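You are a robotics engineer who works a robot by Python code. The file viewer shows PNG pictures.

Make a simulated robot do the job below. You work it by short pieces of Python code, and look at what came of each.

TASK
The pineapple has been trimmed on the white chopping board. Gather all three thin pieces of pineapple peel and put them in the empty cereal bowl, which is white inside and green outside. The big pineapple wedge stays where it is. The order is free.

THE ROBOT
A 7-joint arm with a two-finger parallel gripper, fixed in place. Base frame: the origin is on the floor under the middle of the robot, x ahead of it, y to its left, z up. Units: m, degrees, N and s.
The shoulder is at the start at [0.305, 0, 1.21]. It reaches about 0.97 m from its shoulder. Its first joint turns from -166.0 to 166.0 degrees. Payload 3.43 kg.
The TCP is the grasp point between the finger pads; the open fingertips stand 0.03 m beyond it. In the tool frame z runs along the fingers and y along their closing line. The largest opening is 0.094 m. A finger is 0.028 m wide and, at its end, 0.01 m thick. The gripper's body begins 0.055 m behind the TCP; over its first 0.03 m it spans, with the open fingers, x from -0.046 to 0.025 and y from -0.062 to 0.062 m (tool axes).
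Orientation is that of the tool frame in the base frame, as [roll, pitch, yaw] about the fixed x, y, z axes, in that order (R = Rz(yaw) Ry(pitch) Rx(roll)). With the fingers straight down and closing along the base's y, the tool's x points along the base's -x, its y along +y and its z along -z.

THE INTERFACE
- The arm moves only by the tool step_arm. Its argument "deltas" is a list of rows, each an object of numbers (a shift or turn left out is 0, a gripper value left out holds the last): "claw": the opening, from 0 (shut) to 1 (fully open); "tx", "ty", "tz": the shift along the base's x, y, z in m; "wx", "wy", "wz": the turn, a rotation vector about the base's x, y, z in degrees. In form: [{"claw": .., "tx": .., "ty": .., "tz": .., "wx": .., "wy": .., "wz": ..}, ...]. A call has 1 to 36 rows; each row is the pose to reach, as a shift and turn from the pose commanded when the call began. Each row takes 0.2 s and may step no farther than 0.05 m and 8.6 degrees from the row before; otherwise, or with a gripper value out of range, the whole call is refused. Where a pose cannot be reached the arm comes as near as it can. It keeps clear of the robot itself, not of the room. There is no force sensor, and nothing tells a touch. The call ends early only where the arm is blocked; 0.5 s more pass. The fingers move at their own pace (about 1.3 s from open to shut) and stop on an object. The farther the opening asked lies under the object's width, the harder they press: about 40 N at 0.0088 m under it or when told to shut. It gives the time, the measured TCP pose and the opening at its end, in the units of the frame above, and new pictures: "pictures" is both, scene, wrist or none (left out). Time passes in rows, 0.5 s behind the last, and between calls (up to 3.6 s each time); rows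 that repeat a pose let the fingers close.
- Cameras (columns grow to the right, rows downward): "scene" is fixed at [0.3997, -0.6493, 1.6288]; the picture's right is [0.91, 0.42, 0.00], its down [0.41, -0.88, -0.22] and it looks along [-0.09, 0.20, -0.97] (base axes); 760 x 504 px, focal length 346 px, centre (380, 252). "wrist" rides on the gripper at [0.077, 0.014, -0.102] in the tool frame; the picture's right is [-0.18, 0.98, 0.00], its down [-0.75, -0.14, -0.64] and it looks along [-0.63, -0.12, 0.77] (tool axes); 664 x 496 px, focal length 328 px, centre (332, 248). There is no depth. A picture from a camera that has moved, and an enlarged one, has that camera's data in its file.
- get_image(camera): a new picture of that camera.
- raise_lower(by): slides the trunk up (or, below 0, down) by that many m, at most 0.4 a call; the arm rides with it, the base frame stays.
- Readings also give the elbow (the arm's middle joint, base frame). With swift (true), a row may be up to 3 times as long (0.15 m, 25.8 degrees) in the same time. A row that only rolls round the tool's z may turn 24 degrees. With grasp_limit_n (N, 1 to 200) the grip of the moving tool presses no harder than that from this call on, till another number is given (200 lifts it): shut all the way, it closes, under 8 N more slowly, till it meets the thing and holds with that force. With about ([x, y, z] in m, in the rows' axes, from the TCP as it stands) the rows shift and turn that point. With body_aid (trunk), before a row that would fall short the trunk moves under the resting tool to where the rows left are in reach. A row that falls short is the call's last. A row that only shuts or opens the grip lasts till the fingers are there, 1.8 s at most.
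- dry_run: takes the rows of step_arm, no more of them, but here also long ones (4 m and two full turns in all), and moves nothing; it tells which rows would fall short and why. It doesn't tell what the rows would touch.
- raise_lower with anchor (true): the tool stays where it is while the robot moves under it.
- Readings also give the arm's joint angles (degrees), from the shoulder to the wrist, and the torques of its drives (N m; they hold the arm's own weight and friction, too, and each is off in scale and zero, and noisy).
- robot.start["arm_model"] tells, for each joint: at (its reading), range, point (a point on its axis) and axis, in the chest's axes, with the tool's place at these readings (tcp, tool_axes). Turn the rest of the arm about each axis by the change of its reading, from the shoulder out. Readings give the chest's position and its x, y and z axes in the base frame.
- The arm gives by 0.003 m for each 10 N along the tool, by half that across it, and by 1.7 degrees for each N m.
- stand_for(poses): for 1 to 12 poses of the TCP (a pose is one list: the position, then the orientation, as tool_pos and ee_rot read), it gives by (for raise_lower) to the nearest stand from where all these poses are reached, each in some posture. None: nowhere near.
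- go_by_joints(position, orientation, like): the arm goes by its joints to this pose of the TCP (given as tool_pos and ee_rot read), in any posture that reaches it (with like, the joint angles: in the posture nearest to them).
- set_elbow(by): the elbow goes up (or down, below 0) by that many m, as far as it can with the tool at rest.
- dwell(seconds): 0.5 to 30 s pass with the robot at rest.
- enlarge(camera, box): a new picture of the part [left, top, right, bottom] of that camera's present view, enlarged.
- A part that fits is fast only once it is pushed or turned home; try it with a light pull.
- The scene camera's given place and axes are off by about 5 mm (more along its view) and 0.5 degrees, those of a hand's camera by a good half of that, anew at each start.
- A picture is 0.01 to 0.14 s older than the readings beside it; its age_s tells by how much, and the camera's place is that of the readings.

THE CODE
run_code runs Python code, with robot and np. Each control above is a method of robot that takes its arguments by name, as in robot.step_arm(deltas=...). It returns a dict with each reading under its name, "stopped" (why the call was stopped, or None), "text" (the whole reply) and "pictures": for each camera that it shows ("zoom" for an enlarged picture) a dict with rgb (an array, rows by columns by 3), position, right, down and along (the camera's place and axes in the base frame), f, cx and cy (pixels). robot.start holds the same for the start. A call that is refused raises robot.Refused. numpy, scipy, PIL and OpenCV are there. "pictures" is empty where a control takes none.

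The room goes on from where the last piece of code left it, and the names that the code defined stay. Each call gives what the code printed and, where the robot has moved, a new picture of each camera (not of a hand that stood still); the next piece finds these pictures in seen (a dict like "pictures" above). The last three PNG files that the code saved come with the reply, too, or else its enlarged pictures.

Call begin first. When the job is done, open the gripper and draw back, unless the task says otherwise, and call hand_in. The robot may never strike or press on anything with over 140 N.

Request:
begin()

```text
The code runs in /workdir/runs/start0.
time_s: 0.0
tool_pos: [0.1637, -0.4755, 1.2134]
ee_rot: [-180.0, -0.1, -180.0]
finger_gap: 0.0943
joint angles: [55.0, 112.8, 79.3, 102.3, 65.3, 94.8, 19.4]
joint torques: [1.19, 19.75, -9.87, -2.04, 0.05, -0.16, 0.05]
elbow: [0.4872, -0.3242, 1.3722]
trunk travel left (down, up): [-0.325, 0.165]
chest position: [0.3072, -0.0007, 1.2091]
chest axes: [[1.0, 0.0002, -0.0011], [-0.0002, 1.0, 0.0008], [0.0011, -0.0008, 1.0]]
at 0 s; pictures: scene, wrist
```

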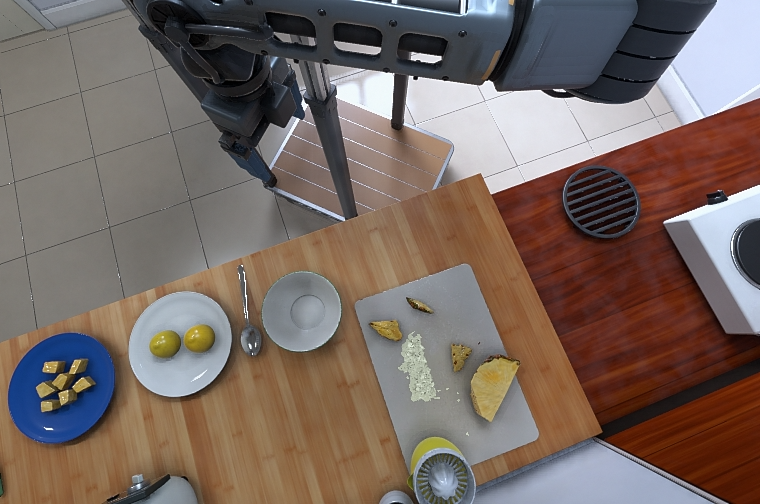

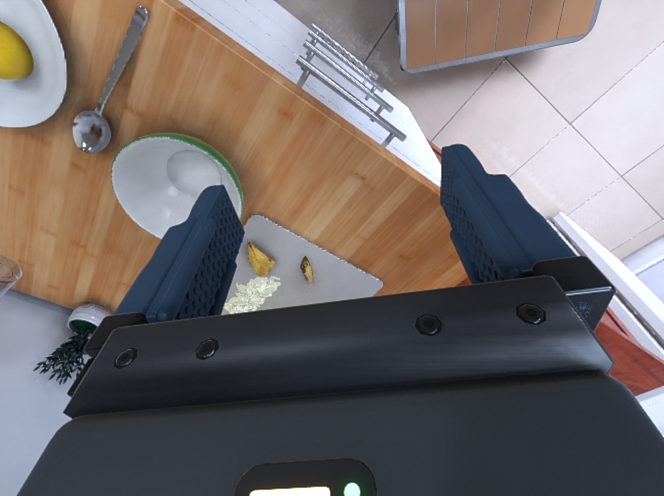

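```python
print(robot.start.keys())
print(robot.start['arm_model'])
for k,v in robot.start['pictures'].items():
    print(k,{a:b for a,b in v.items() if a!='rgb'})
r=robot.enlarge(camera='scene',box=[340,250,560,480])
print(r['text'])
r2=robot.enlarge(camera='scene',box=[360,280,480,380])
r3=robot.enlarge(camera='scene',box=[230,240,380,370])
```

```text
dict_keys(['stopped', 'text', 'time_s', 'tool_pos', 'ee_rot', 'finger_gap', 'joint angles', 'joint torques', 'elbow', 'trunk travel left (down, up)', 'chest position', 'chest axes', 'pictures', 'arm_model'])
{'at': [55.01, 112.84, 79.26, 102.33, 65.33, 94.84, 19.41], 'range': [[-164.0, 164.0], [-84.0, 124.0], [-147.0, 147.0], [2.0, 147.0], [-164.0, 164.0], [-115.0, 115.0], [-172.0, 172.0]], 'point': [[-0.0015, 0.0011, 0.1012], [-0.0013, 0.001, 0.0012], [0.0625, -0.0902, 0.0482], [0.1783, -0.3227, 0.1647], [0.084, -0.3935, 0.1906], [-0.1443, -0.4739, 0.2111], [-0.1443, -0.474, 0.1411]], 'axis': [[0.0011, -0.0008, -1.0], [-0.8193, -0.5734, -0.0004], [0.528, -0.7547, 0.3894], [0.067, -0.4201, -0.905], [-0.9398, -0.3311, 0.0842], [0.3324, -0.9431, 0.0011], [0.0006, -0.001, -1.0]], 'slides': [False, False, False, False, False, False, False], 'tcp': [-0.1442, -0.4741, 0.0061], 'tool_axes': [[-1.0, -0.0001, -0.0006], [-0.0001, 1.0, -0.001], [0.0006, -0.001, -1.0]]}
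scene {'position': array([ 0.3997, -0.6493,  1.6288]), 'right': array([0.9077, 0.4197, 0.    ]), 'down': array([ 0.4092, -0.8849, -0.2224]), 'along': array([-0.0934,  0.2019, -0.9749]), 'f': 345.8, 'cx': 380.0, 'cy': 252.0, 'age_s': 0.094}
wrist {'position': array([ 0.0862, -0.461 ,  1.3145]), 'right': array([1.842e-01, 9.829e-01, 4.000e-04]), 'down': array([ 0.7548, -0.1418,  0.6404]), 'along': array([ 0.6295, -0.1177, -0.768 ]), 'f': 327.8, 'cx': 332.0, 'cy': 248.0, 'age_s': 0.088}
2.19 times; it has an f, cx and cy of its own
at 0 s; pictures: 002_zoom.png, 003_zoom.png, 004_zoom.png
```

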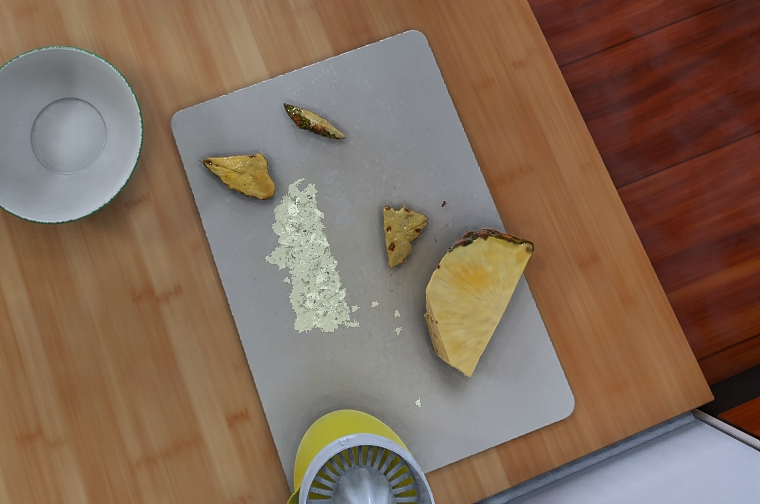

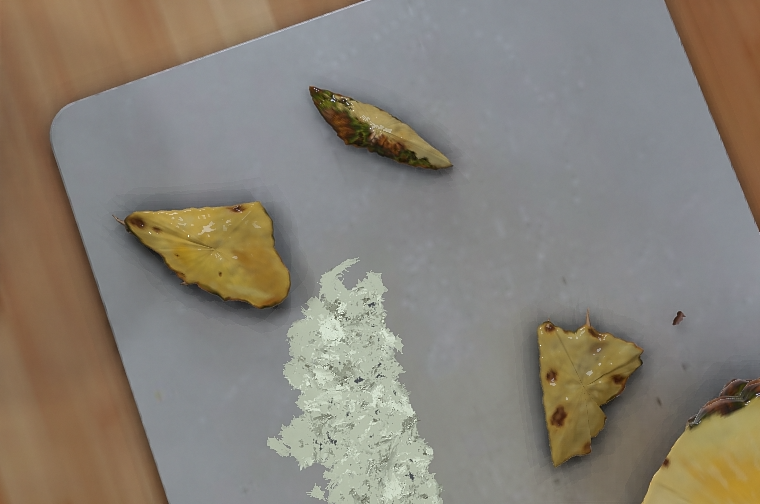

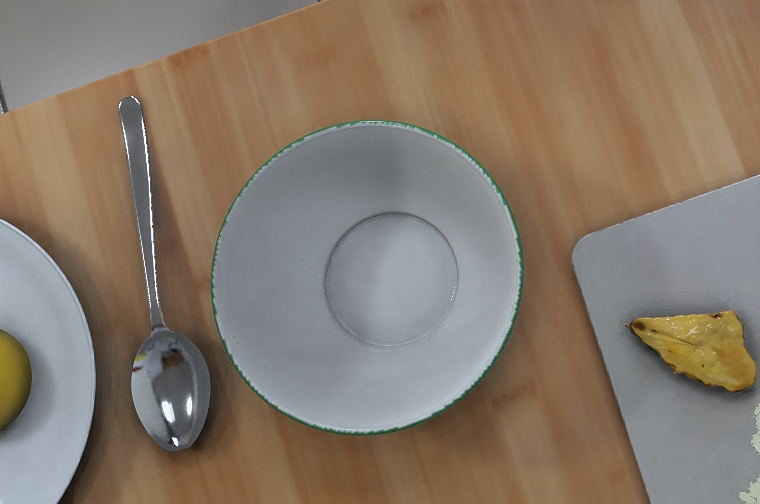

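```python
from PIL import Image
from scipy.spatial.transform import Rotation as Rot
def ray(p,u,v):
    d=np.array(p['along'])+np.array(p['right'])*(u-p['cx'])/p['f']+np.array(p['down'])*(v-p['cy'])/p['f']
    return np.array(p['position']),d/np.linalg.norm(d)
def tri(*obs):
    A=np.zeros((3,3));b=np.zeros(3);rs=[ray(*o) for o in obs]
    for o,d in rs:
        M=np.eye(3)-np.outer(d,d);A+=M;b+=M@o
    x=np.linalg.solve(A,b)
    return x.round(4),[round(float(np.linalg.norm(np.cross(x-o,d))),4) for o,d in rs]
def onz(p,u,v,z):
    o,d=ray(p,u,v);return (o+d*(z-o[2])/d[2]).round(4)
def proj(p,x):
    d=np.array(x)-p['position'];z=d@p['along']
    return np.array([p['cx']+p['f']*(d@p['right'])/z,p['cy']+p['f']*(d@p['down'])/z]).round(1)
S0=robot.start['pictures']['scene'];W0=robot.start['pictures']['wrist']
Z1=r['pictures']['zoom'];Z2=r2['pictures']['zoom'];Z3=r3['pictures']['zoom']
print('peel thin',tri((S0,419,305),(W0,307,269)))
print('peel left',tri((S0,387,329),(W0,260,260)))
print('corner',tri((S0,356,303),(W0,253,215)))
print('corner2',tri((S0,469,264),(W0,383,284)))
print('spoon',tri((S0,241,265),(W0,142,7)))
print('bowl bottom',tri((S0,307,312),(W0,192,173)))
rw=robot.enlarge(camera='wrist',box=[90,110,400,340])
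```

```text
peel thin (array([ 0.4498, -0.5703,  0.917 ]), [0.0012, 0.0012])
peel left (array([ 0.411 , -0.6398,  0.9221]), [0.0003, 0.0003])
corner (array([ 0.3306, -0.6215,  0.917 ]), [0.0024, 0.0024])
corner2 (array([ 0.5113, -0.4482,  0.9152]), [0.0017, 0.0017])
spoon (array([ 0.0763, -0.6498,  0.9121]), [0.0007, 0.0007])
bowl bottom (array([ 0.2496, -0.678 ,  0.9203]), [0.0008, 0.0008])
at 0 s; pictures: 005_zoom.png
```

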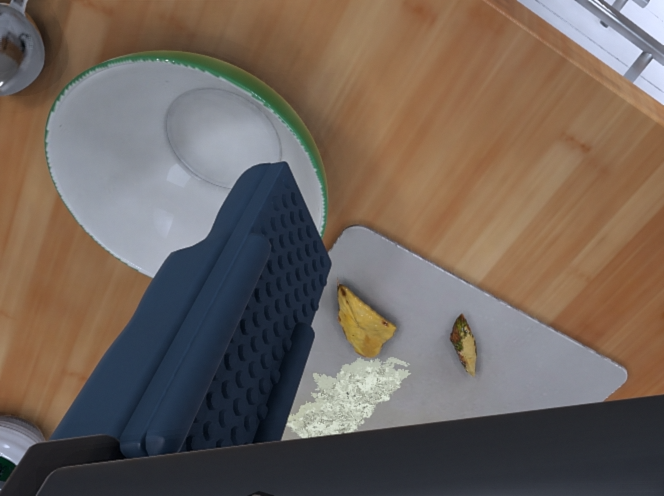

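```python
A_px=[(310,88),(345,97),(385,112),(420,136),(453,167),(420,167),(380,154),(345,143),(325,118)]
B_px=[(124,219),(135,211),(200,207),(258,202),(272,220),(275,250),(290,275),(286,297),(265,307),(225,299),(185,281),(160,255)]
C_px=[(540,325),(548,321),(570,331),(588,322),(610,335),(642,348),(640,365),(620,393),(602,405),(605,420),(588,451),(555,466),(545,410)]
for n,P in zip('ABC',(A_px,B_px,C_px)):
    X=np.array([onz(Z2,u,v,0.922) for u,v in P]);print(n,X.mean(0).round(4));print(X[:,:2].tolist())
print('wedge',[onz(Z1,u,v,0.95)[:2].tolist() for u,v in [(470,377),(533,245),(490,230),(450,248),(427,290),(435,350)]])
print('bowl rim',[onz(Z3,u,v,0.975)[:2].tolist() for u,v in [(370,121),(522,270),(360,434),(212,280)]])
print('pile',[onz(Z1,u,v,0.918)[:2].tolist() for u,v in [(300,180),(317,190),(278,210),(267,260),(297,330),(355,322),(335,260)]])
print('juicer',onz(S0,441,478,1.03))
print(robot.stand_for(poses=[[0.45,-0.57,0.94,180,0,180],[0.41,-0.64,0.94,180,0,180],[0.56,-0.63,0.94,180,0,180],[0.25,-0.68,1.0,180,0,180]]))
```

```text
A [ 0.451  -0.5715  0.922 ]
[[0.4201, -0.5668], [0.4343, -0.5641], [0.4514, -0.5629], [0.4679, -0.5658], [0.4847, -0.5715], [0.4727, -0.5771], [0.4562, -0.5791], [0.4417, -0.581], [0.4304, -0.5752]]
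B [ 0.4148 -0.6402  0.922 ]
[[0.374, -0.6452], [0.3766, -0.6405], [0.3994, -0.6282], [0.4196, -0.6168], [0.4275, -0.6208], [0.4333, -0.631], [0.4426, -0.6373], [0.4446, -0.6456], [0.4387, -0.6526], [0.4231, -0.6564], [0.406, -0.6567], [0.3928, -0.6518]]
C [ 0.5638 -0.6234  0.922 ]
[[0.5393, -0.6135], [0.5416, -0.6108], [0.5509, -0.6107], [0.556, -0.6046], [0.5656, -0.6055], [0.5788, -0.6049], [0.5804, -0.6112], [0.5772, -0.6242], [0.5725, -0.6313], [0.5756, -0.636], [0.5739, -0.6494], [0.5644, -0.6598], [0.5531, -0.6423]]
wedge [[0.6497, -0.7109], [0.6617, -0.5905], [0.6239, -0.5943], [0.598, -0.6226], [0.5926, -0.6625], [0.6159, -0.7037]]
bowl rim [[0.218, -0.6105], [0.3183, -0.6443], [0.283, -0.7444], [0.1851, -0.7111]]
pile [[0.4616, -0.6233], [0.4792, -0.625], [0.4541, -0.656], [0.4627, -0.6995], [0.5104, -0.7418], [0.554, -0.7144], [0.5178, -0.674]]
juicer [ 0.5783 -0.8109  1.03  ]
{'stopped': None, 'text': 'by: 0.0', 'by': 0.0, 'pictures': {}}
at 0 s; pictures: scene, wrist
```

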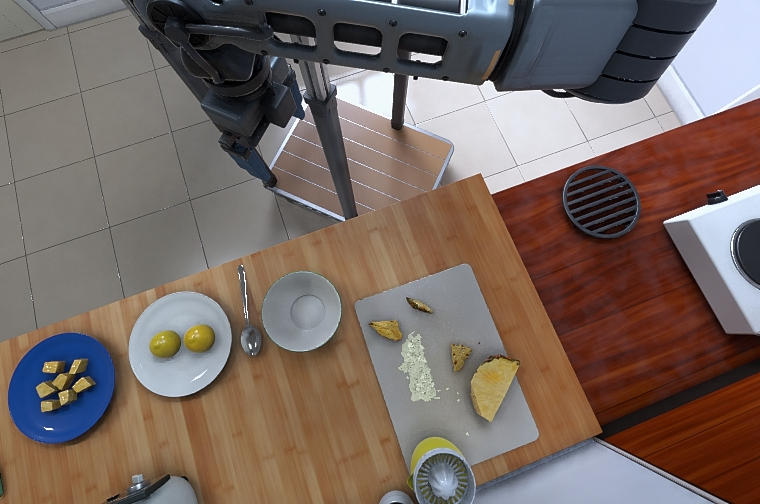

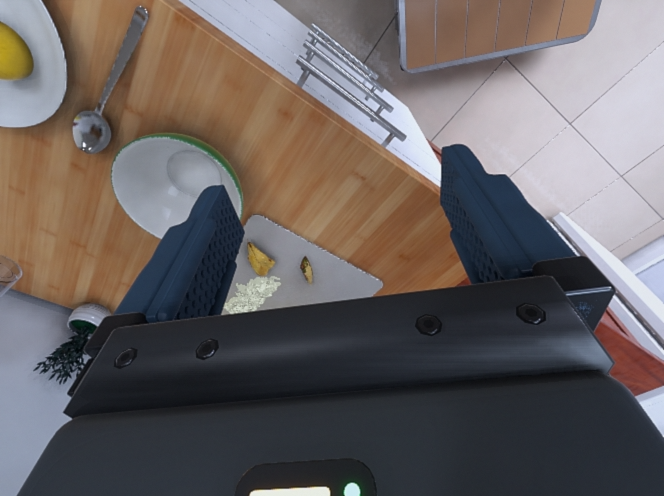

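```python
st={'pos':np.array(robot.start['tool_pos']),'R':Rot.from_euler('xyz',robot.start['ee_rot'],degrees=True),'last':robot.start}
RD=Rot.from_matrix(np.diag([-1.,1,-1]))
def Rdown(yaw,tilt=0):
    # yaw about base z from the start orientation; tilt about tool y
    return Rot.from_euler('z',yaw,degrees=True)*RD*Rot.from_euler('y',tilt,degrees=True)
def upd(r):
    st['last']=r;st['pos']=np.array(r['tool_pos']);st['R']=Rot.from_euler('xyz',r['ee_rot'],degrees=True)
def rows_to(pos,R=None,claw=None,step=0.03,astep=6,hold=0):
    d=np.array(pos)-st['pos'];rv=np.zeros(3) if R is None else (R*st['R'].inv()).as_rotvec(degrees=True)
    n=max(1,int(np.ceil(max(np.linalg.norm(d)/step,np.linalg.norm(rv)/astep))))
    rows=[]
    for i in list(range(1,n+1))+[n]*hold:
        f=i/n;row=dict(tx=d[0]*f,ty=d[1]*f,tz=d[2]*f,wx=rv[0]*f,wy=rv[1]*f,wz=rv[2]*f)
        row={k:float(v) for k,v in row.items()}
        if claw is not None: row['claw']=float(claw)
        rows.append(row)
    return rows
def show(r):
    print('t',r['time_s'],'pos',r['tool_pos'],'rot',r['ee_rot'],'gap',r['finger_gap'],'stop',r['stopped']);print('  q',r['joint angles'],'tau',r['joint torques'],'elbow',r['elbow'])
def move(pos,R=None,claw=None,step=0.03,astep=6,hold=0,pictures=None,**kw):
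    rows=rows_to(pos,R,claw,step,astep,hold)
    if pictures: kw['pictures']=pictures
    r=robot.step_arm(deltas=rows,**kw);upd(r);show(r);return r
def dry(pos,R=None):
    print(robot.dry_run(deltas=rows_to(pos,R))['text'])
dry([0.36,-0.58,1.08],Rdown(0))
```

```text
every row is in reach
at 0 s; pictures: scene, wrist
```

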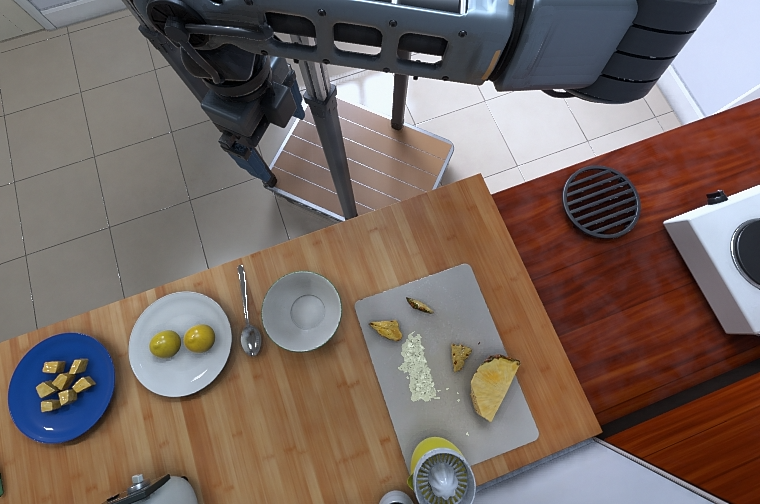

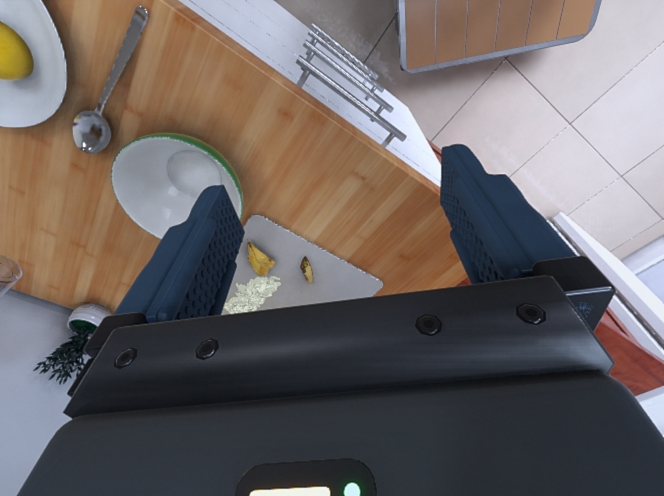

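```python
r=move([0.40,-0.59,1.08],Rdown(0),hold=1,pictures='both');W1=r['pictures']['wrist'];S1=r['pictures']['scene']
```

```text
t 3.3 pos [0.3982, -0.5906, 1.082] rot [179.9, -0.1, -180.0] gap 0.0943 stop None
  q [39.7, 99.6, 89.5, 87.8, 80.4, 90.9, 52.3] tau [0.56, 24.42, -10.18, -0.74, 0.05, -0.08, -0.04] elbow [0.589, -0.283, 1.2805]
at 3 s; pictures: scene, wrist
```

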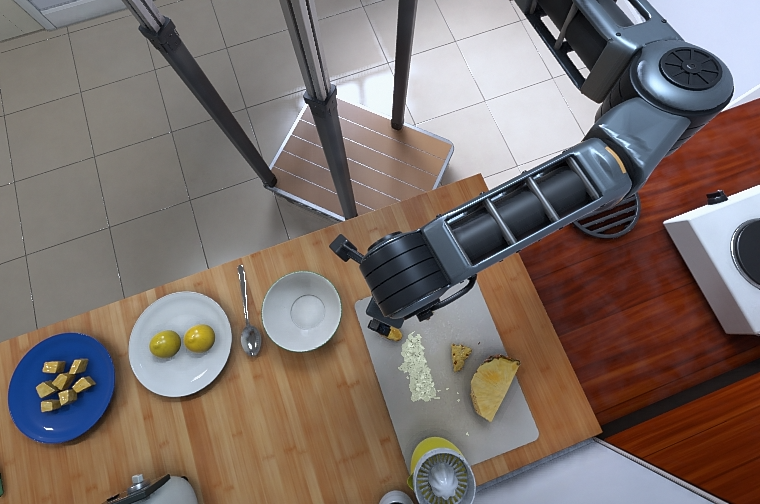

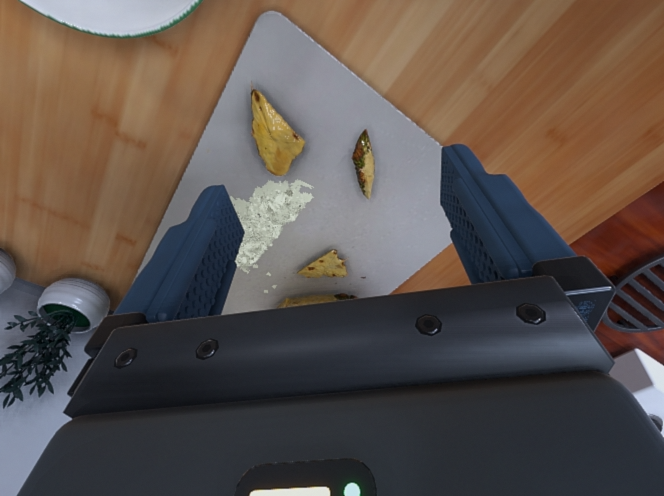

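```python
def zoom(cam,box,name=None):
    z=robot.enlarge(camera=cam,box=box)['pictures']['zoom']
    if name: Image.fromarray(z['rgb']).save(name)
    return z
W1a=zoom('wrist',[230,70,410,205],'w1a.png')
W1b=zoom('wrist',[270,220,390,310],'w1b.png')
r=move([0.45,-0.60,1.02],Rdown(0),hold=1,pictures='both');W2=r['pictures']['wrist']
```

```text
t 4.3 pos [0.4513, -0.5989, 1.02] rot [179.8, -0.1, -180.0] gap 0.0943 stop None
  q [37.2, 94.8, 93.4, 84.3, 84.7, 87.1, 58.8] tau [-0.01, 23.97, -10.34, 0.08, 0.14, -0.3, 0.1] elbow [0.6016, -0.2753, 1.2432]
at 4 s; pictures: scene, wrist, w1a.png, w1b.png
```

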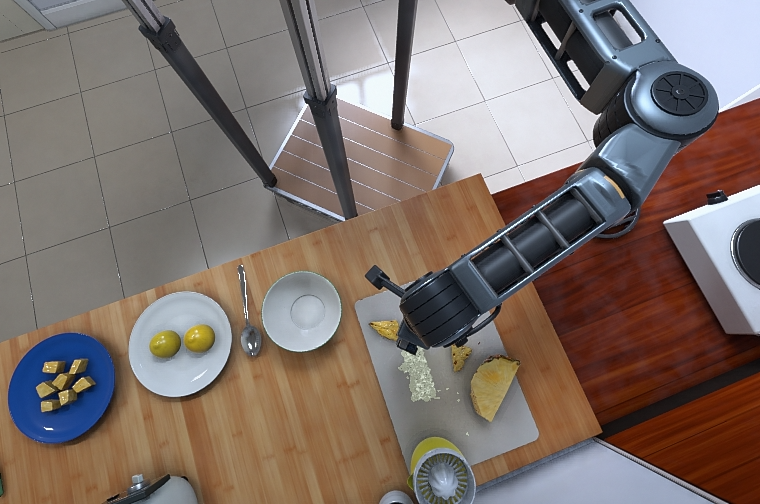

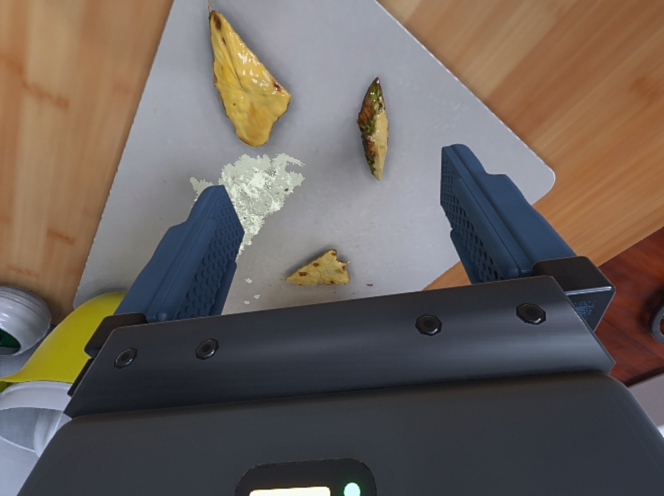

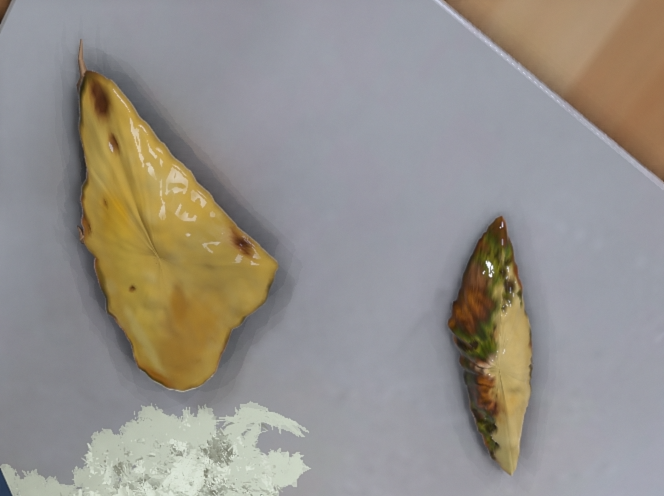

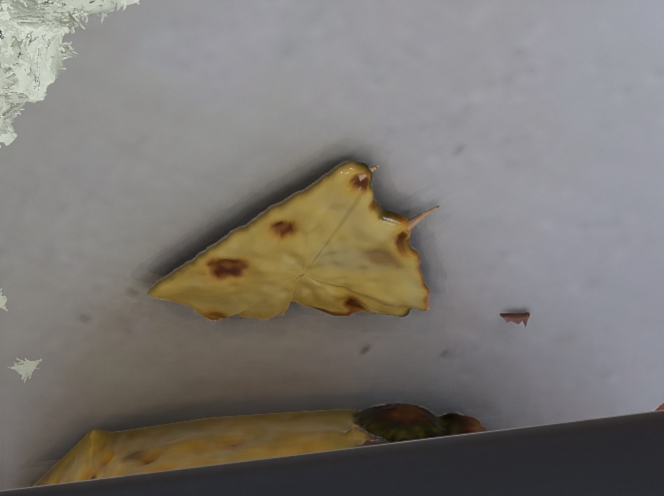

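```python
W2a=zoom('wrist',[170,0,430,195],'w2a.png')
W2b=zoom('wrist',[260,220,380,310],'w2b.png')
r=move([0.44,-0.53,1.02],Rdown(0),hold=1,pictures='both');W3=r['pictures']['wrist']
W3a=zoom('wrist',[80,20,340,215],'w3a.png')
```

```text
t 5.5 pos [0.4394, -0.5292, 1.0198] rot [-179.6, 0.0, -179.9] gap 0.0943 stop None
  q [29.0, 95.8, 93.1, 101.3, 85.2, 85.6, 50.0] tau [1.31, 21.93, -10.71, -0.36, -0.05, -0.07, 0.09] elbow [0.6365, -0.2277, 1.2507]
at 5 s; pictures: scene, wrist, w2a.png, w2b.png, w3a.png
```

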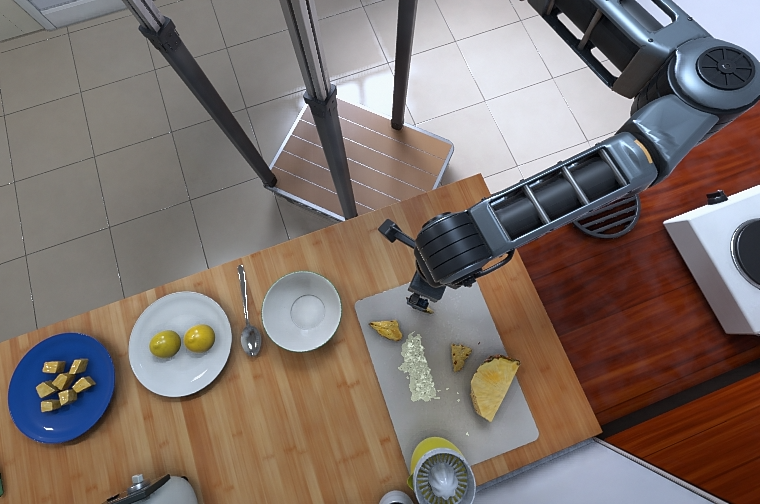

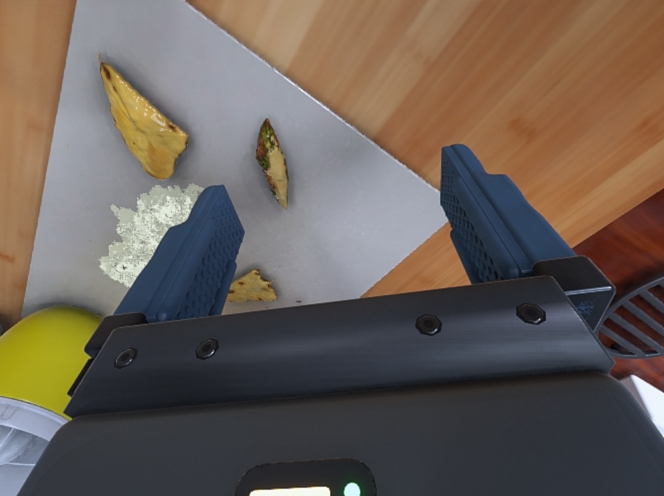

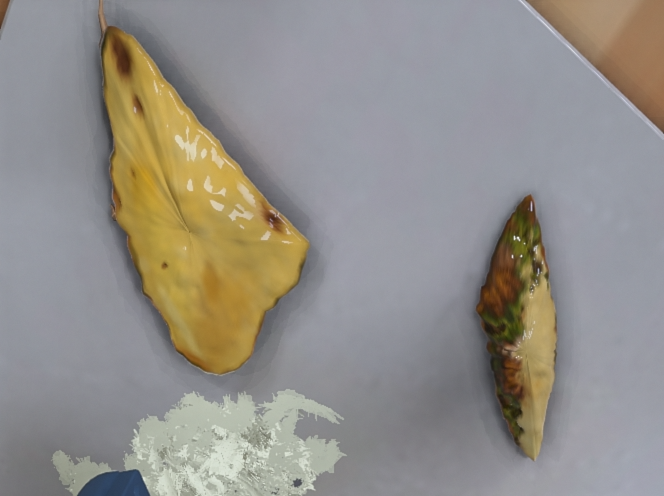

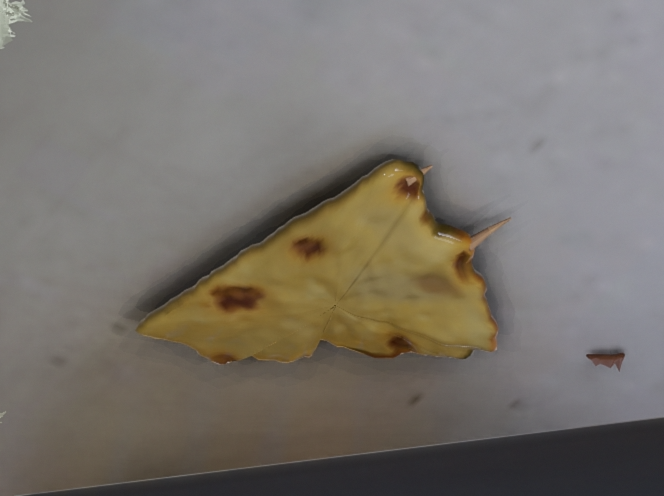

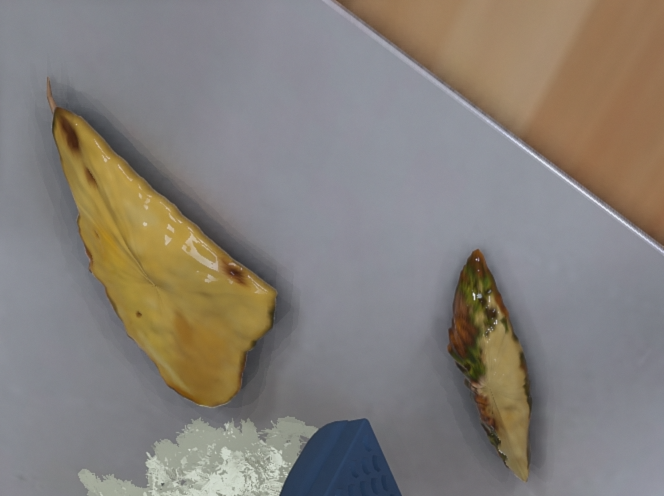

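```python
print('B tip',tri((W1a,88,72),(W2a,108,28),(W3a,58,108)),tri((Z2,126,219),(W2a,108,28),(W3a,58,108)))
print('B spot',tri((W1a,132,288),(W2a,164,265),(W3a,139,314)),tri((Z2,221,273),(W2a,164,265),(W3a,139,314)))
print('B centre',tri((W1a,160,260),(W2a,190,234),(W3a,156,288)))
print('B eye',tri((W1a,243,245),(W2a,274,220),(W3a,234,271)))
print('B corner',tri((W1a,277,263),(W2a,308,242),(W3a,276,291)))
print('B end',tri((W1a,182,390),(W2a,220,374),(W3a,212,406)))
print('B left',tri((W1a,81,235),(W2a,114,215),(W3a,90,268)))
print('A tip',tri((W1a,501,216),(W2a,530,195),(W3a,477,249)),tri((Z2,310,88),(W2a,530,195),(W3a,477,249)))
print('A end',tri((W1a,511,475),(W2a,534,461),(W3a,526,481)),tri((Z2,453,167),(W2a,534,461),(W3a,526,481)))
print('A left',tri((W1a,448,323),(W2a,476,309),(W3a,448,348)))
print('A ctr',tri((W1a,497,366),(W2a,523,347),(W3a,487,385)))
print('pile',tri((W1a,308,432),(W2a,341,419)),tri((Z2,358,260),(W1a,308,432),(W2a,341,419)))
print('crumb',tri((W1b,515,317),(W2b,606,359)),tri((Z2,679,318),(W1b,515,317),(W2b,606,359)))
print('speck',tri((W1b,365,350),(W2b,415,400)),tri((Z2,659,401),(W1b,445,353),(W2b,517,404)))
print('C tip',tri((Z2,555,466),(W1b,148,293),(W2b,136,330)))
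print('C eye',tri((Z2,559,416),(W1b,228,267),(W2b,237,297)))
print('C eye2',tri((Z2,551,376),(W1b,283,228),(W2b,308,247)))
print('C eye3',tri((Z2,549,327),(W1b,360,181),(W2b,408,186)))
print('C ctr',tri((Z2,585,385),(W1b,303,275),(W2b,334,306)))
print('C corner',tri((Z2,642,349),(W1b,428,309),(W2b,496,349)))
```

```text
B tip (array([ 0.3758, -0.6472,  0.9159]), [0.0008, 0.0009, 0.0004]) (array([ 0.3755, -0.6452,  0.9205]), [0.001, 0.0013, 0.0005])
B spot (array([ 0.4189, -0.6502,  0.9242]), [0.001, 0.0009, 0.0003]) (array([ 0.4179, -0.6482,  0.9287]), [0.0006, 0.001, 0.0006])
B centre (array([ 0.4136, -0.642 ,  0.9251]), [0.001, 0.0009, 0.0004])
B eye (array([ 0.4148, -0.6238,  0.9213]), [0.0007, 0.0011, 0.0007])
B corner (array([ 0.4218, -0.6182,  0.9173]), [0.0009, 0.0009, 0.0003])
B end (array([ 0.4462, -0.6469,  0.922 ]), [0.001, 0.001, 0.0003])
B left (array([ 0.4078, -0.6594,  0.9183]), [0.0014, 0.0011, 0.0006])
A tip (array([ 0.4223, -0.5668,  0.913 ]), [0.0009, 0.001, 0.0004]) (array([ 0.421 , -0.5665,  0.9179]), [0.0009, 0.0013, 0.0006])
A end (array([ 0.4872, -0.5723,  0.9172]), [0.001, 0.001, 0.0002]) (array([ 0.4851, -0.5719,  0.9214]), [0.0005, 0.0012, 0.0007])
A left (array([ 0.4453, -0.5823,  0.9133]), [0.0011, 0.0009, 0.0003])
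A ctr (array([ 0.453 , -0.5724,  0.9234]), [0.0008, 0.0008, 0.0003])
pile (array([ 0.4762, -0.6245,  0.8956]), [0.0006, 0.0006]) (array([ 0.4652, -0.6206,  0.9178]), [0.0002, 0.001, 0.0012])
crumb (array([ 0.563 , -0.5893,  0.9426]), [0.0007, 0.0007]) (array([ 0.5886, -0.5895,  0.918 ]), [0.0016, 0.0011, 0.0013])
speck (array([ 0.5449, -0.6144,  0.9632]), [0.0, 0.0]) (array([ 0.5952, -0.6108,  0.9176]), [0.0098, 0.005, 0.0049])
C tip (array([ 0.5637, -0.6609,  0.9225]), [0.0013, 0.0012, 0.001])
C eye (array([ 0.5579, -0.6431,  0.9245]), [0.0011, 0.0011, 0.001])
C eye2 (array([ 0.5496, -0.6304,  0.9246]), [0.0009, 0.0011, 0.001])
C eye3 (array([ 0.5423, -0.6139,  0.9226]), [0.0011, 0.0011, 0.0011])
C ctr (array([ 0.5625, -0.6288,  0.9246]), [0.0017, 0.0012, 0.0012])
C corner (array([ 0.5785, -0.6064,  0.9224]), [0.0012, 0.001, 0.001])
at 5 s; pictures: none, as the robot has not moved
```

```python
r=move([0.452,-0.573,0.975],Rdown(-5),claw=0.5,step=0.02,hold=4,pictures='both');W4=r['pictures']['wrist']
W4a=zoom('wrist',[220,90,460,270],'w4a.png')
```

```text
t 7.1 pos [0.4524, -0.5731, 0.9755] rot [-179.8, 0.1, 175.0] gap 0.0468 stop None
  q [33.9, 92.2, 96.3, 90.8, 88.2, 83.7, 60.6] tau [0.38, 24.19, -10.73, 0.49, 0.06, -0.19, 0.05] elbow [0.6173, -0.2566, 1.2184]
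at 7 s; pictures: scene, wrist, w4a.png
```

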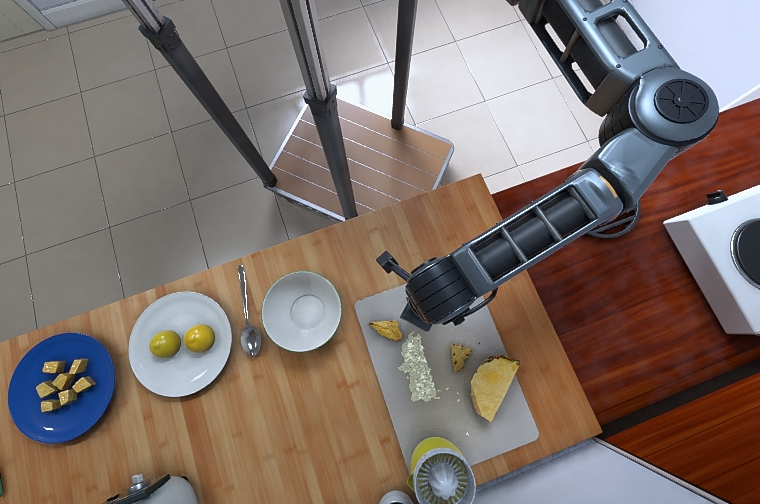

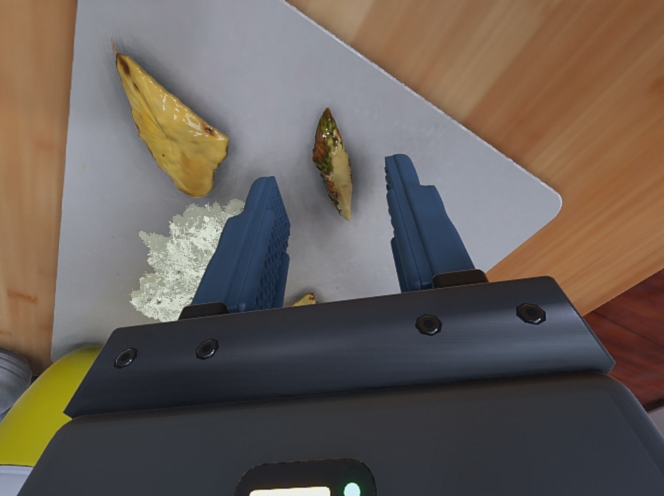

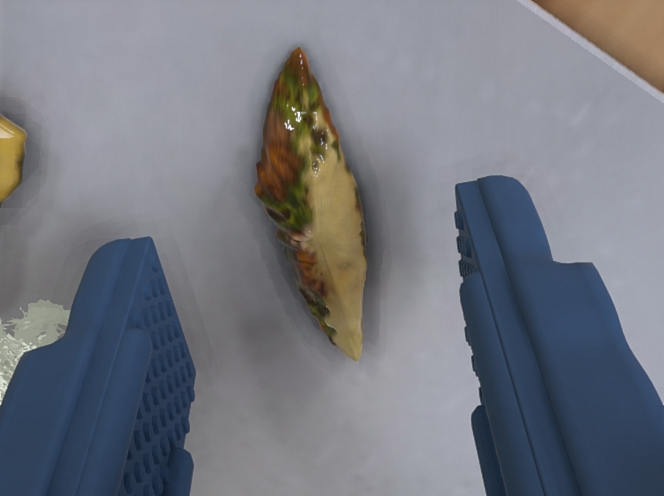

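```python
def tool2base(x): return st['pos']+st['R'].apply(x)
for x in (0.014,0.009,0,-0.009,-0.014):
    print(x,[proj(W4a,tool2base([x,y,0.03])).tolist() for y in (-0.0234,0.0234)])
print('A tip',tri((W2a,530,195),(W3a,477,249),(W4a,299,46)))
print('A end',tri((W2a,534,461),(W3a,526,481),(W4a,358,362)))
print('A left',tri((W2a,476,309),(W3a,448,348),(W4a,254,190)))
print('A ctr',tri((W2a,523,347),(W3a,487,385),(W4a,312,234)))
# finger corner, by stereo of its two openings
def totool(p,R,pos):
    q=dict(p);q['position']=R.inv().apply(p['position']-pos)
    for k in('right','down','along'):q[k]=R.inv().apply(p[k])
    return q
T4=totool(W4,st['R'],st['pos']);T4a=totool(W4a,st['R'],st['pos'])
def ony(p,u,v,y):
    o,d=ray(p,u,v);return (o+d*(y-o[1])/d[1]).round(4)
print(T4['position'],ony(T4a,150,237,-0.0234),ony(T4a,195,370,-0.0234),ony(T4,224,185,-0.0472),ony(T4,244,232,-0.0472),ony(T4,442,148,0.0472),ony(T4,440,203,0.0472))
```

```text
0.014 [[159.1, 246.3], [446.9, 196.2]]
0.009 [[167.9, 272.9], [449.8, 224.9]]
0 [[182.8, 318.0], [454.5, 273.6]]
-0.009 [[196.6, 360.0], [458.9, 318.7]]
-0.014 [[203.9, 382.1], [461.2, 342.3]]
A tip (array([ 0.4223, -0.5672,  0.9137]), [0.0009, 0.0003, 0.0007])
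A end (array([ 0.4876, -0.5728,  0.9173]), [0.0007, 0.0006, 0.0006])
A left (array([ 0.4454, -0.5828,  0.914 ]), [0.0008, 0.0004, 0.0008])
A ctr (array([ 0.4532, -0.5731,  0.923 ]), [0.001, 0.0003, 0.0011])
[ 0.07926423  0.01387331 -0.10228755] [ 0.0175 -0.0234  0.0267] [-0.009  -0.0234  0.027 ] [ 0.0165 -0.0472  0.0283] [-0.0094 -0.0472  0.0271] [0.0181 0.0472 0.0239] [-0.0086  0.0472  0.0247]
at 7 s; pictures: none, as the robot has not moved
```

```python
r=move([0.452,-0.5735,0.953],Rdown(-5),step=0.008,hold=1)
z0=st['pos'][2];cum=0
for i in range(7):
    r=robot.step_arm(deltas=[{'tz':-0.001},{'tz':-0.001}]);upd(r);cum-=0.001
    print(round(z0+cum,4),r['tool_pos'],r['ee_rot'],r['joint torques'])
    if r['tool_pos'][2]-(z0+cum)>0.0015: break
W5a=zoom('wrist',[220,90,460,270],'w5a.png')
```

```text
t 8.1 pos [0.4506, -0.5745, 0.9532] rot [179.6, -0.1, 174.8] gap 0.0468 stop None
  q [34.4, 90.4, 97.8, 89.8, 89.3, 82.5, 61.1] tau [0.59, 24.65, -10.81, -0.34, 0.14, -0.19, -0.06] elbow [0.6135, -0.2576, 1.2063]
0.9522 [0.4503, -0.5753, 0.9519] [179.6, -0.1, 174.8] [0.38, 23.72, -9.99, 0.07, 0.1, -0.23, 0.12]
0.9512 [0.4491, -0.575, 0.9497] [179.6, -0.1, 174.8] [0.67, 23.65, -10.6, 0.72, 0.09, -0.27, -0.03]
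0.9502 [0.4514, -0.5743, 0.9493] [179.6, -0.1, 174.8] [0.46, 23.48, -10.77, 0.33, 0.1, -0.15, 0.06]
0.9492 [0.452, -0.5753, 0.9487] [179.6, -0.1, 174.8] [1.2, 24.14, -10.89, 0.5, 0.06, -0.17, 0.06]
0.9482 [0.4516, -0.5745, 0.947] [179.6, -0.1, 174.8] [0.81, 24.25, -10.63, 0.68, 0.01, -0.21, 0.02]
0.9472 [0.451, -0.5745, 0.9464] [179.6, -0.1, 174.8] [1.21, 23.89, -10.34, 0.23, 0.15, -0.19, 0.03]
0.9462 [0.4503, -0.576, 0.9456] [179.6, -0.1, 174.8] [0.55, 23.67, -10.55, 0.44, 0.1, -0.21, 0.0]
at 12 s; pictures: scene, wrist, w5a.png
```

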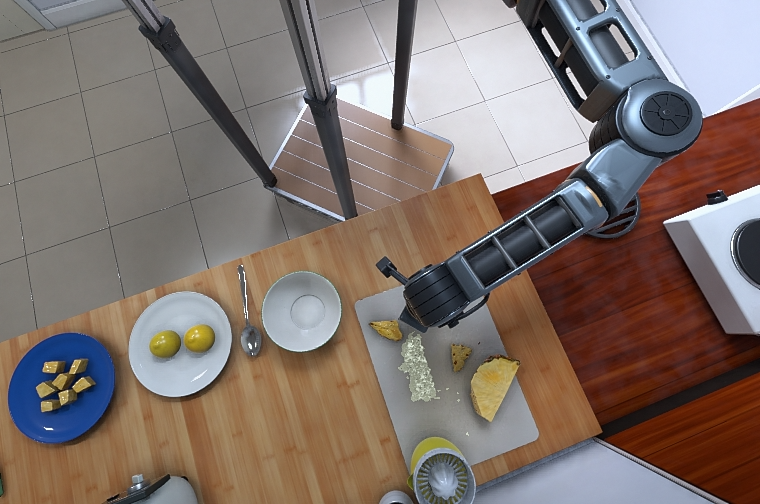

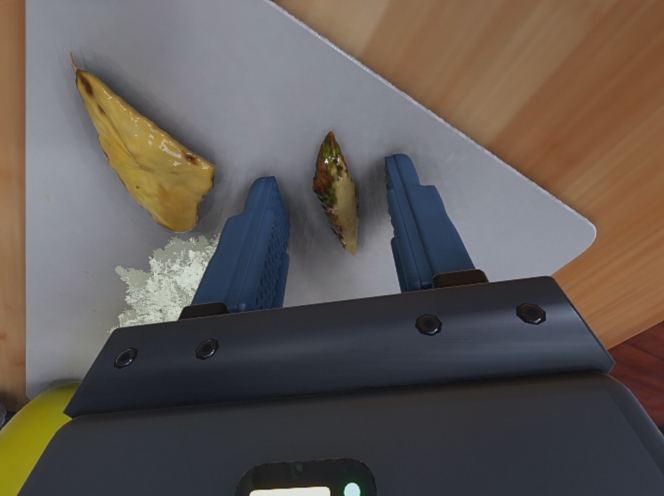

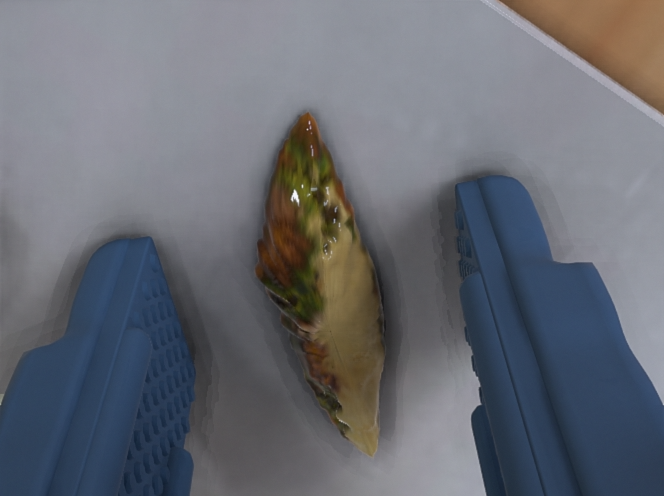

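```python
for i in range(7):
    r=robot.step_arm(deltas=[{'tz':-0.001},{'tz':-0.001}]);upd(r);cum-=0.001
    print(round(z0+cum,4),r['tool_pos'],r['ee_rot'],r['joint torques'])
    if r['joint torques'][1]<22.3 or r['tool_pos'][2]-(z0+cum)>0.0012: break
W5a=zoom('wrist',[220,90,460,270],'w5a.png')
```

```text
0.9452 [0.4504, -0.5753, 0.9447] [179.6, -0.1, 174.8] [0.44, 23.58, -10.9, 0.53, 0.07, -0.17, 0.08]
0.9442 [0.4504, -0.5753, 0.9446] [179.7, 0.1, 175.0] [0.94, 23.34, -9.62, 1.96, -0.02, -0.5, 0.05]
0.9432 [0.4503, -0.5752, 0.9445] [180.0, 0.1, 175.0] [1.74, 20.16, -8.21, 1.42, -0.41, -0.43, 0.12]
at 13 s; pictures: scene, wrist, w5a.png
```

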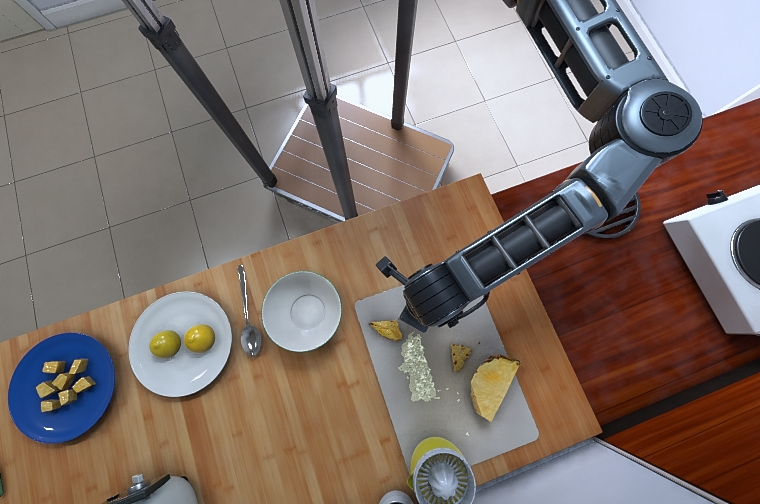

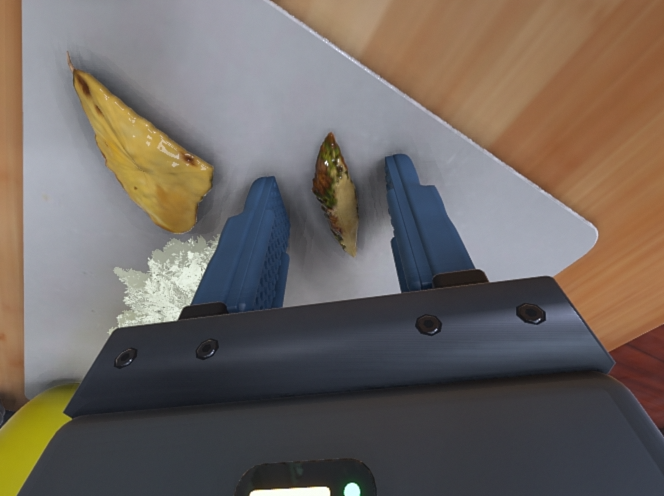

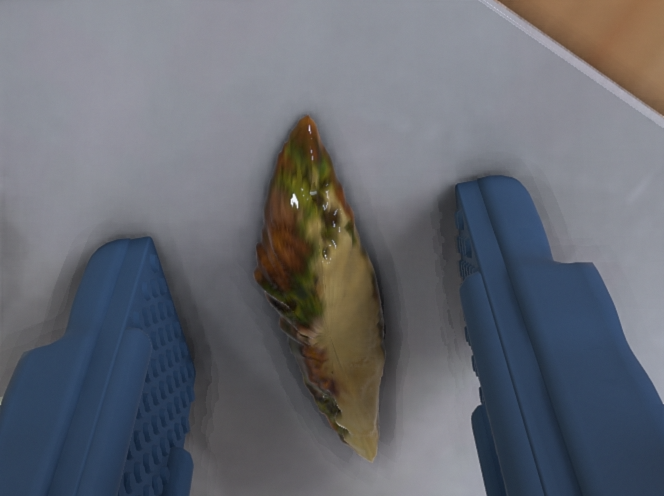

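```python
r=robot.step_arm(deltas=[{'tz':0.0027,'ty':0.0005}]*2);upd(r);show(r)
r=robot.step_arm(deltas=[{'claw':0.0}]+[{'claw':0.0}]*3,grasp_limit_n=8,pictures='both');upd(r);show(r)
W6a=zoom('wrist',[220,90,460,270],'w6a.png')
```

```text
t 13.8 pos [0.4514, -0.5744, 0.9448] rot [179.6, -0.2, 174.8] gap 0.0468 stop None
  q [34.4, 89.9, 98.4, 89.7, 90.0, 81.8, 61.0] tau [1.01, 23.18, -10.62, 0.43, -0.13, 0.08, 0.15] elbow [0.6165, -0.2602, 1.2026]
t 17.2 pos [0.4514, -0.5742, 0.9451] rot [179.5, 0.0, 174.9] gap 0.0174 stop None
  q [34.5, 89.9, 98.4, 89.7, 90.0, 81.9, 60.9] tau [1.21, 24.02, -10.81, 0.86, 0.07, -0.08, -0.05] elbow [0.613, -0.2582, 1.2051]
at 17 s; pictures: scene, wrist, w6a.png
```

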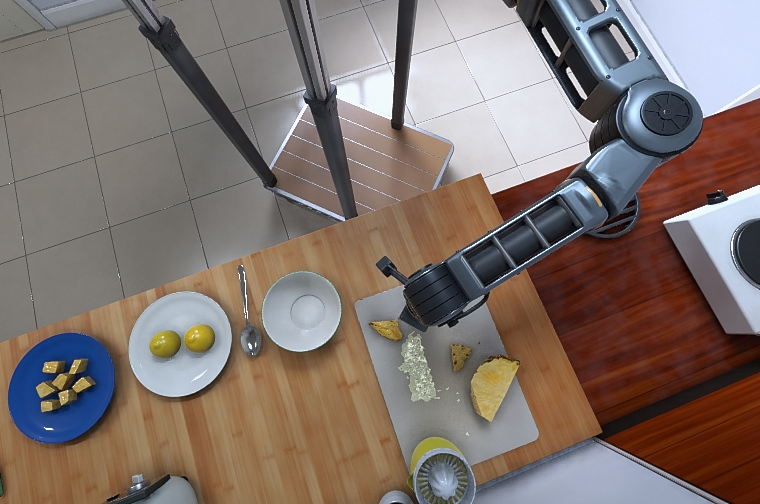

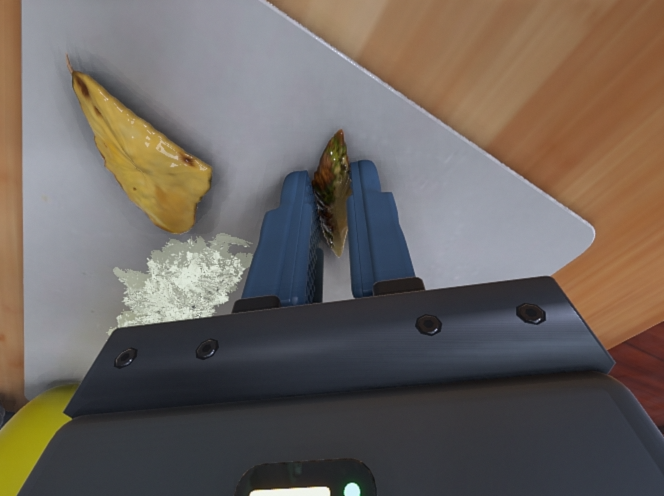

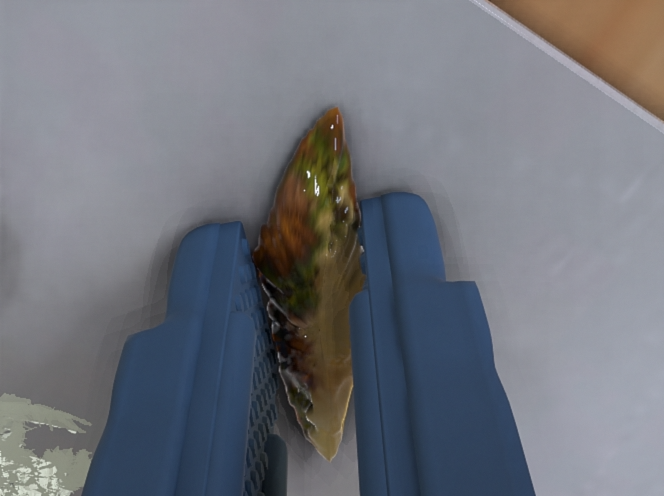

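```python
r=move(st['pos']+[0,0,0.02],step=0.005,hold=1,pictures='both')
W7a=zoom('wrist',[220,90,460,270],'w7a.png')
```

```text
t 18.5 pos [0.451, -0.5746, 0.965] rot [179.5, 0.1, 174.9] gap 0.0174 stop None
  q [34.5, 91.5, 97.2, 90.0, 88.5, 83.2, 60.8] tau [0.28, 23.81, -10.42, 0.57, 0.01, -0.17, 0.09] elbow [0.6169, -0.2588, 1.2171]
at 19 s; pictures: scene, wrist, w7a.png
```

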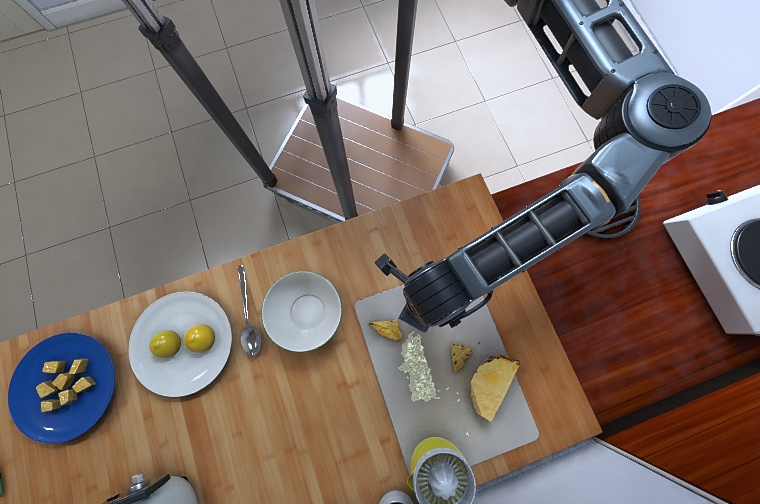

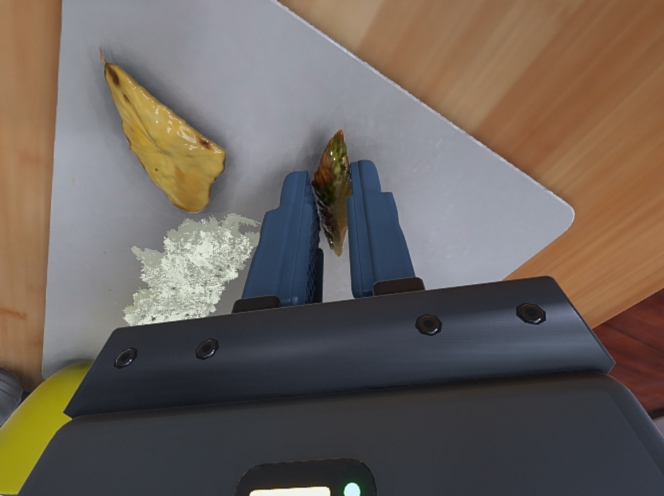

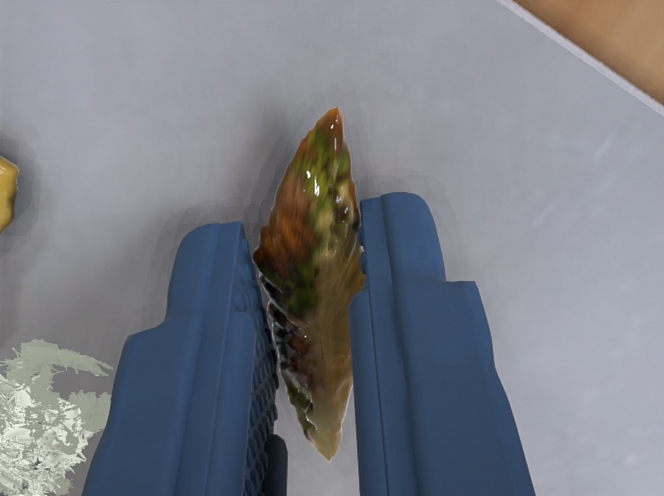

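```python
from scipy.optimize import least_squares
ZW=rw['pictures']['zoom']
obs=[(Z3,u,v) for u,v in [(370,121),(522,270),(360,434),(212,280),(470,158),(480,378),(255,385),(260,165)]]+[(ZW,u,v) for u,v in [(46,140),(58,97),(100,65),(160,58),(74,215),(110,253),(150,275)]]
def res(p): return [np.linalg.norm(onz_(o,p[2])[:2]-p[:2])-p[3] for o in obs]
def onz_(ob,z):
    o,d=ray(*ob);return o+d*(z-o[2])/d[2]
s=least_squares(res,[0.25,-0.68,0.975,0.075]);print(s.x,np.round(s.fun,4))
print([onz(Z3,u,v,0.918) for u,v in [(326,280),(458,278),(392,212),(392,346)]])
r=move([0.451,-0.575,1.05],step=0.015)
dry([0.252,-0.678,1.05],Rdown(-5))
```

```text
[ 0.25192057 -0.67633603  0.97822731  0.07381537] [-0.0004  0.0003  0.0008  0.0005 -0.0011  0.0004 -0.0012  0.0016 -0.0006
 -0.0001 -0.0001  0.     -0.0007  0.0008 -0.0002]
[array([ 0.2205, -0.6915,  0.918 ]), array([ 0.2827, -0.6616,  0.918 ]), array([ 0.2354, -0.6455,  0.918 ]), array([ 0.2674, -0.7069,  0.918 ])]
t 20.5 pos [0.4513, -0.5744, 1.0509] rot [179.7, -0.2, 174.8] gap 0.0001 stop None
  q [34.0, 97.7, 91.7, 89.7, 82.1, 88.6, 61.6] tau [1.25, 23.91, -11.13, -0.38, 0.0, -0.09, 0.07] elbow [0.6155, -0.256, 1.2654]
every row is in reach
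at 20 s; pictures: scene, wrist
```

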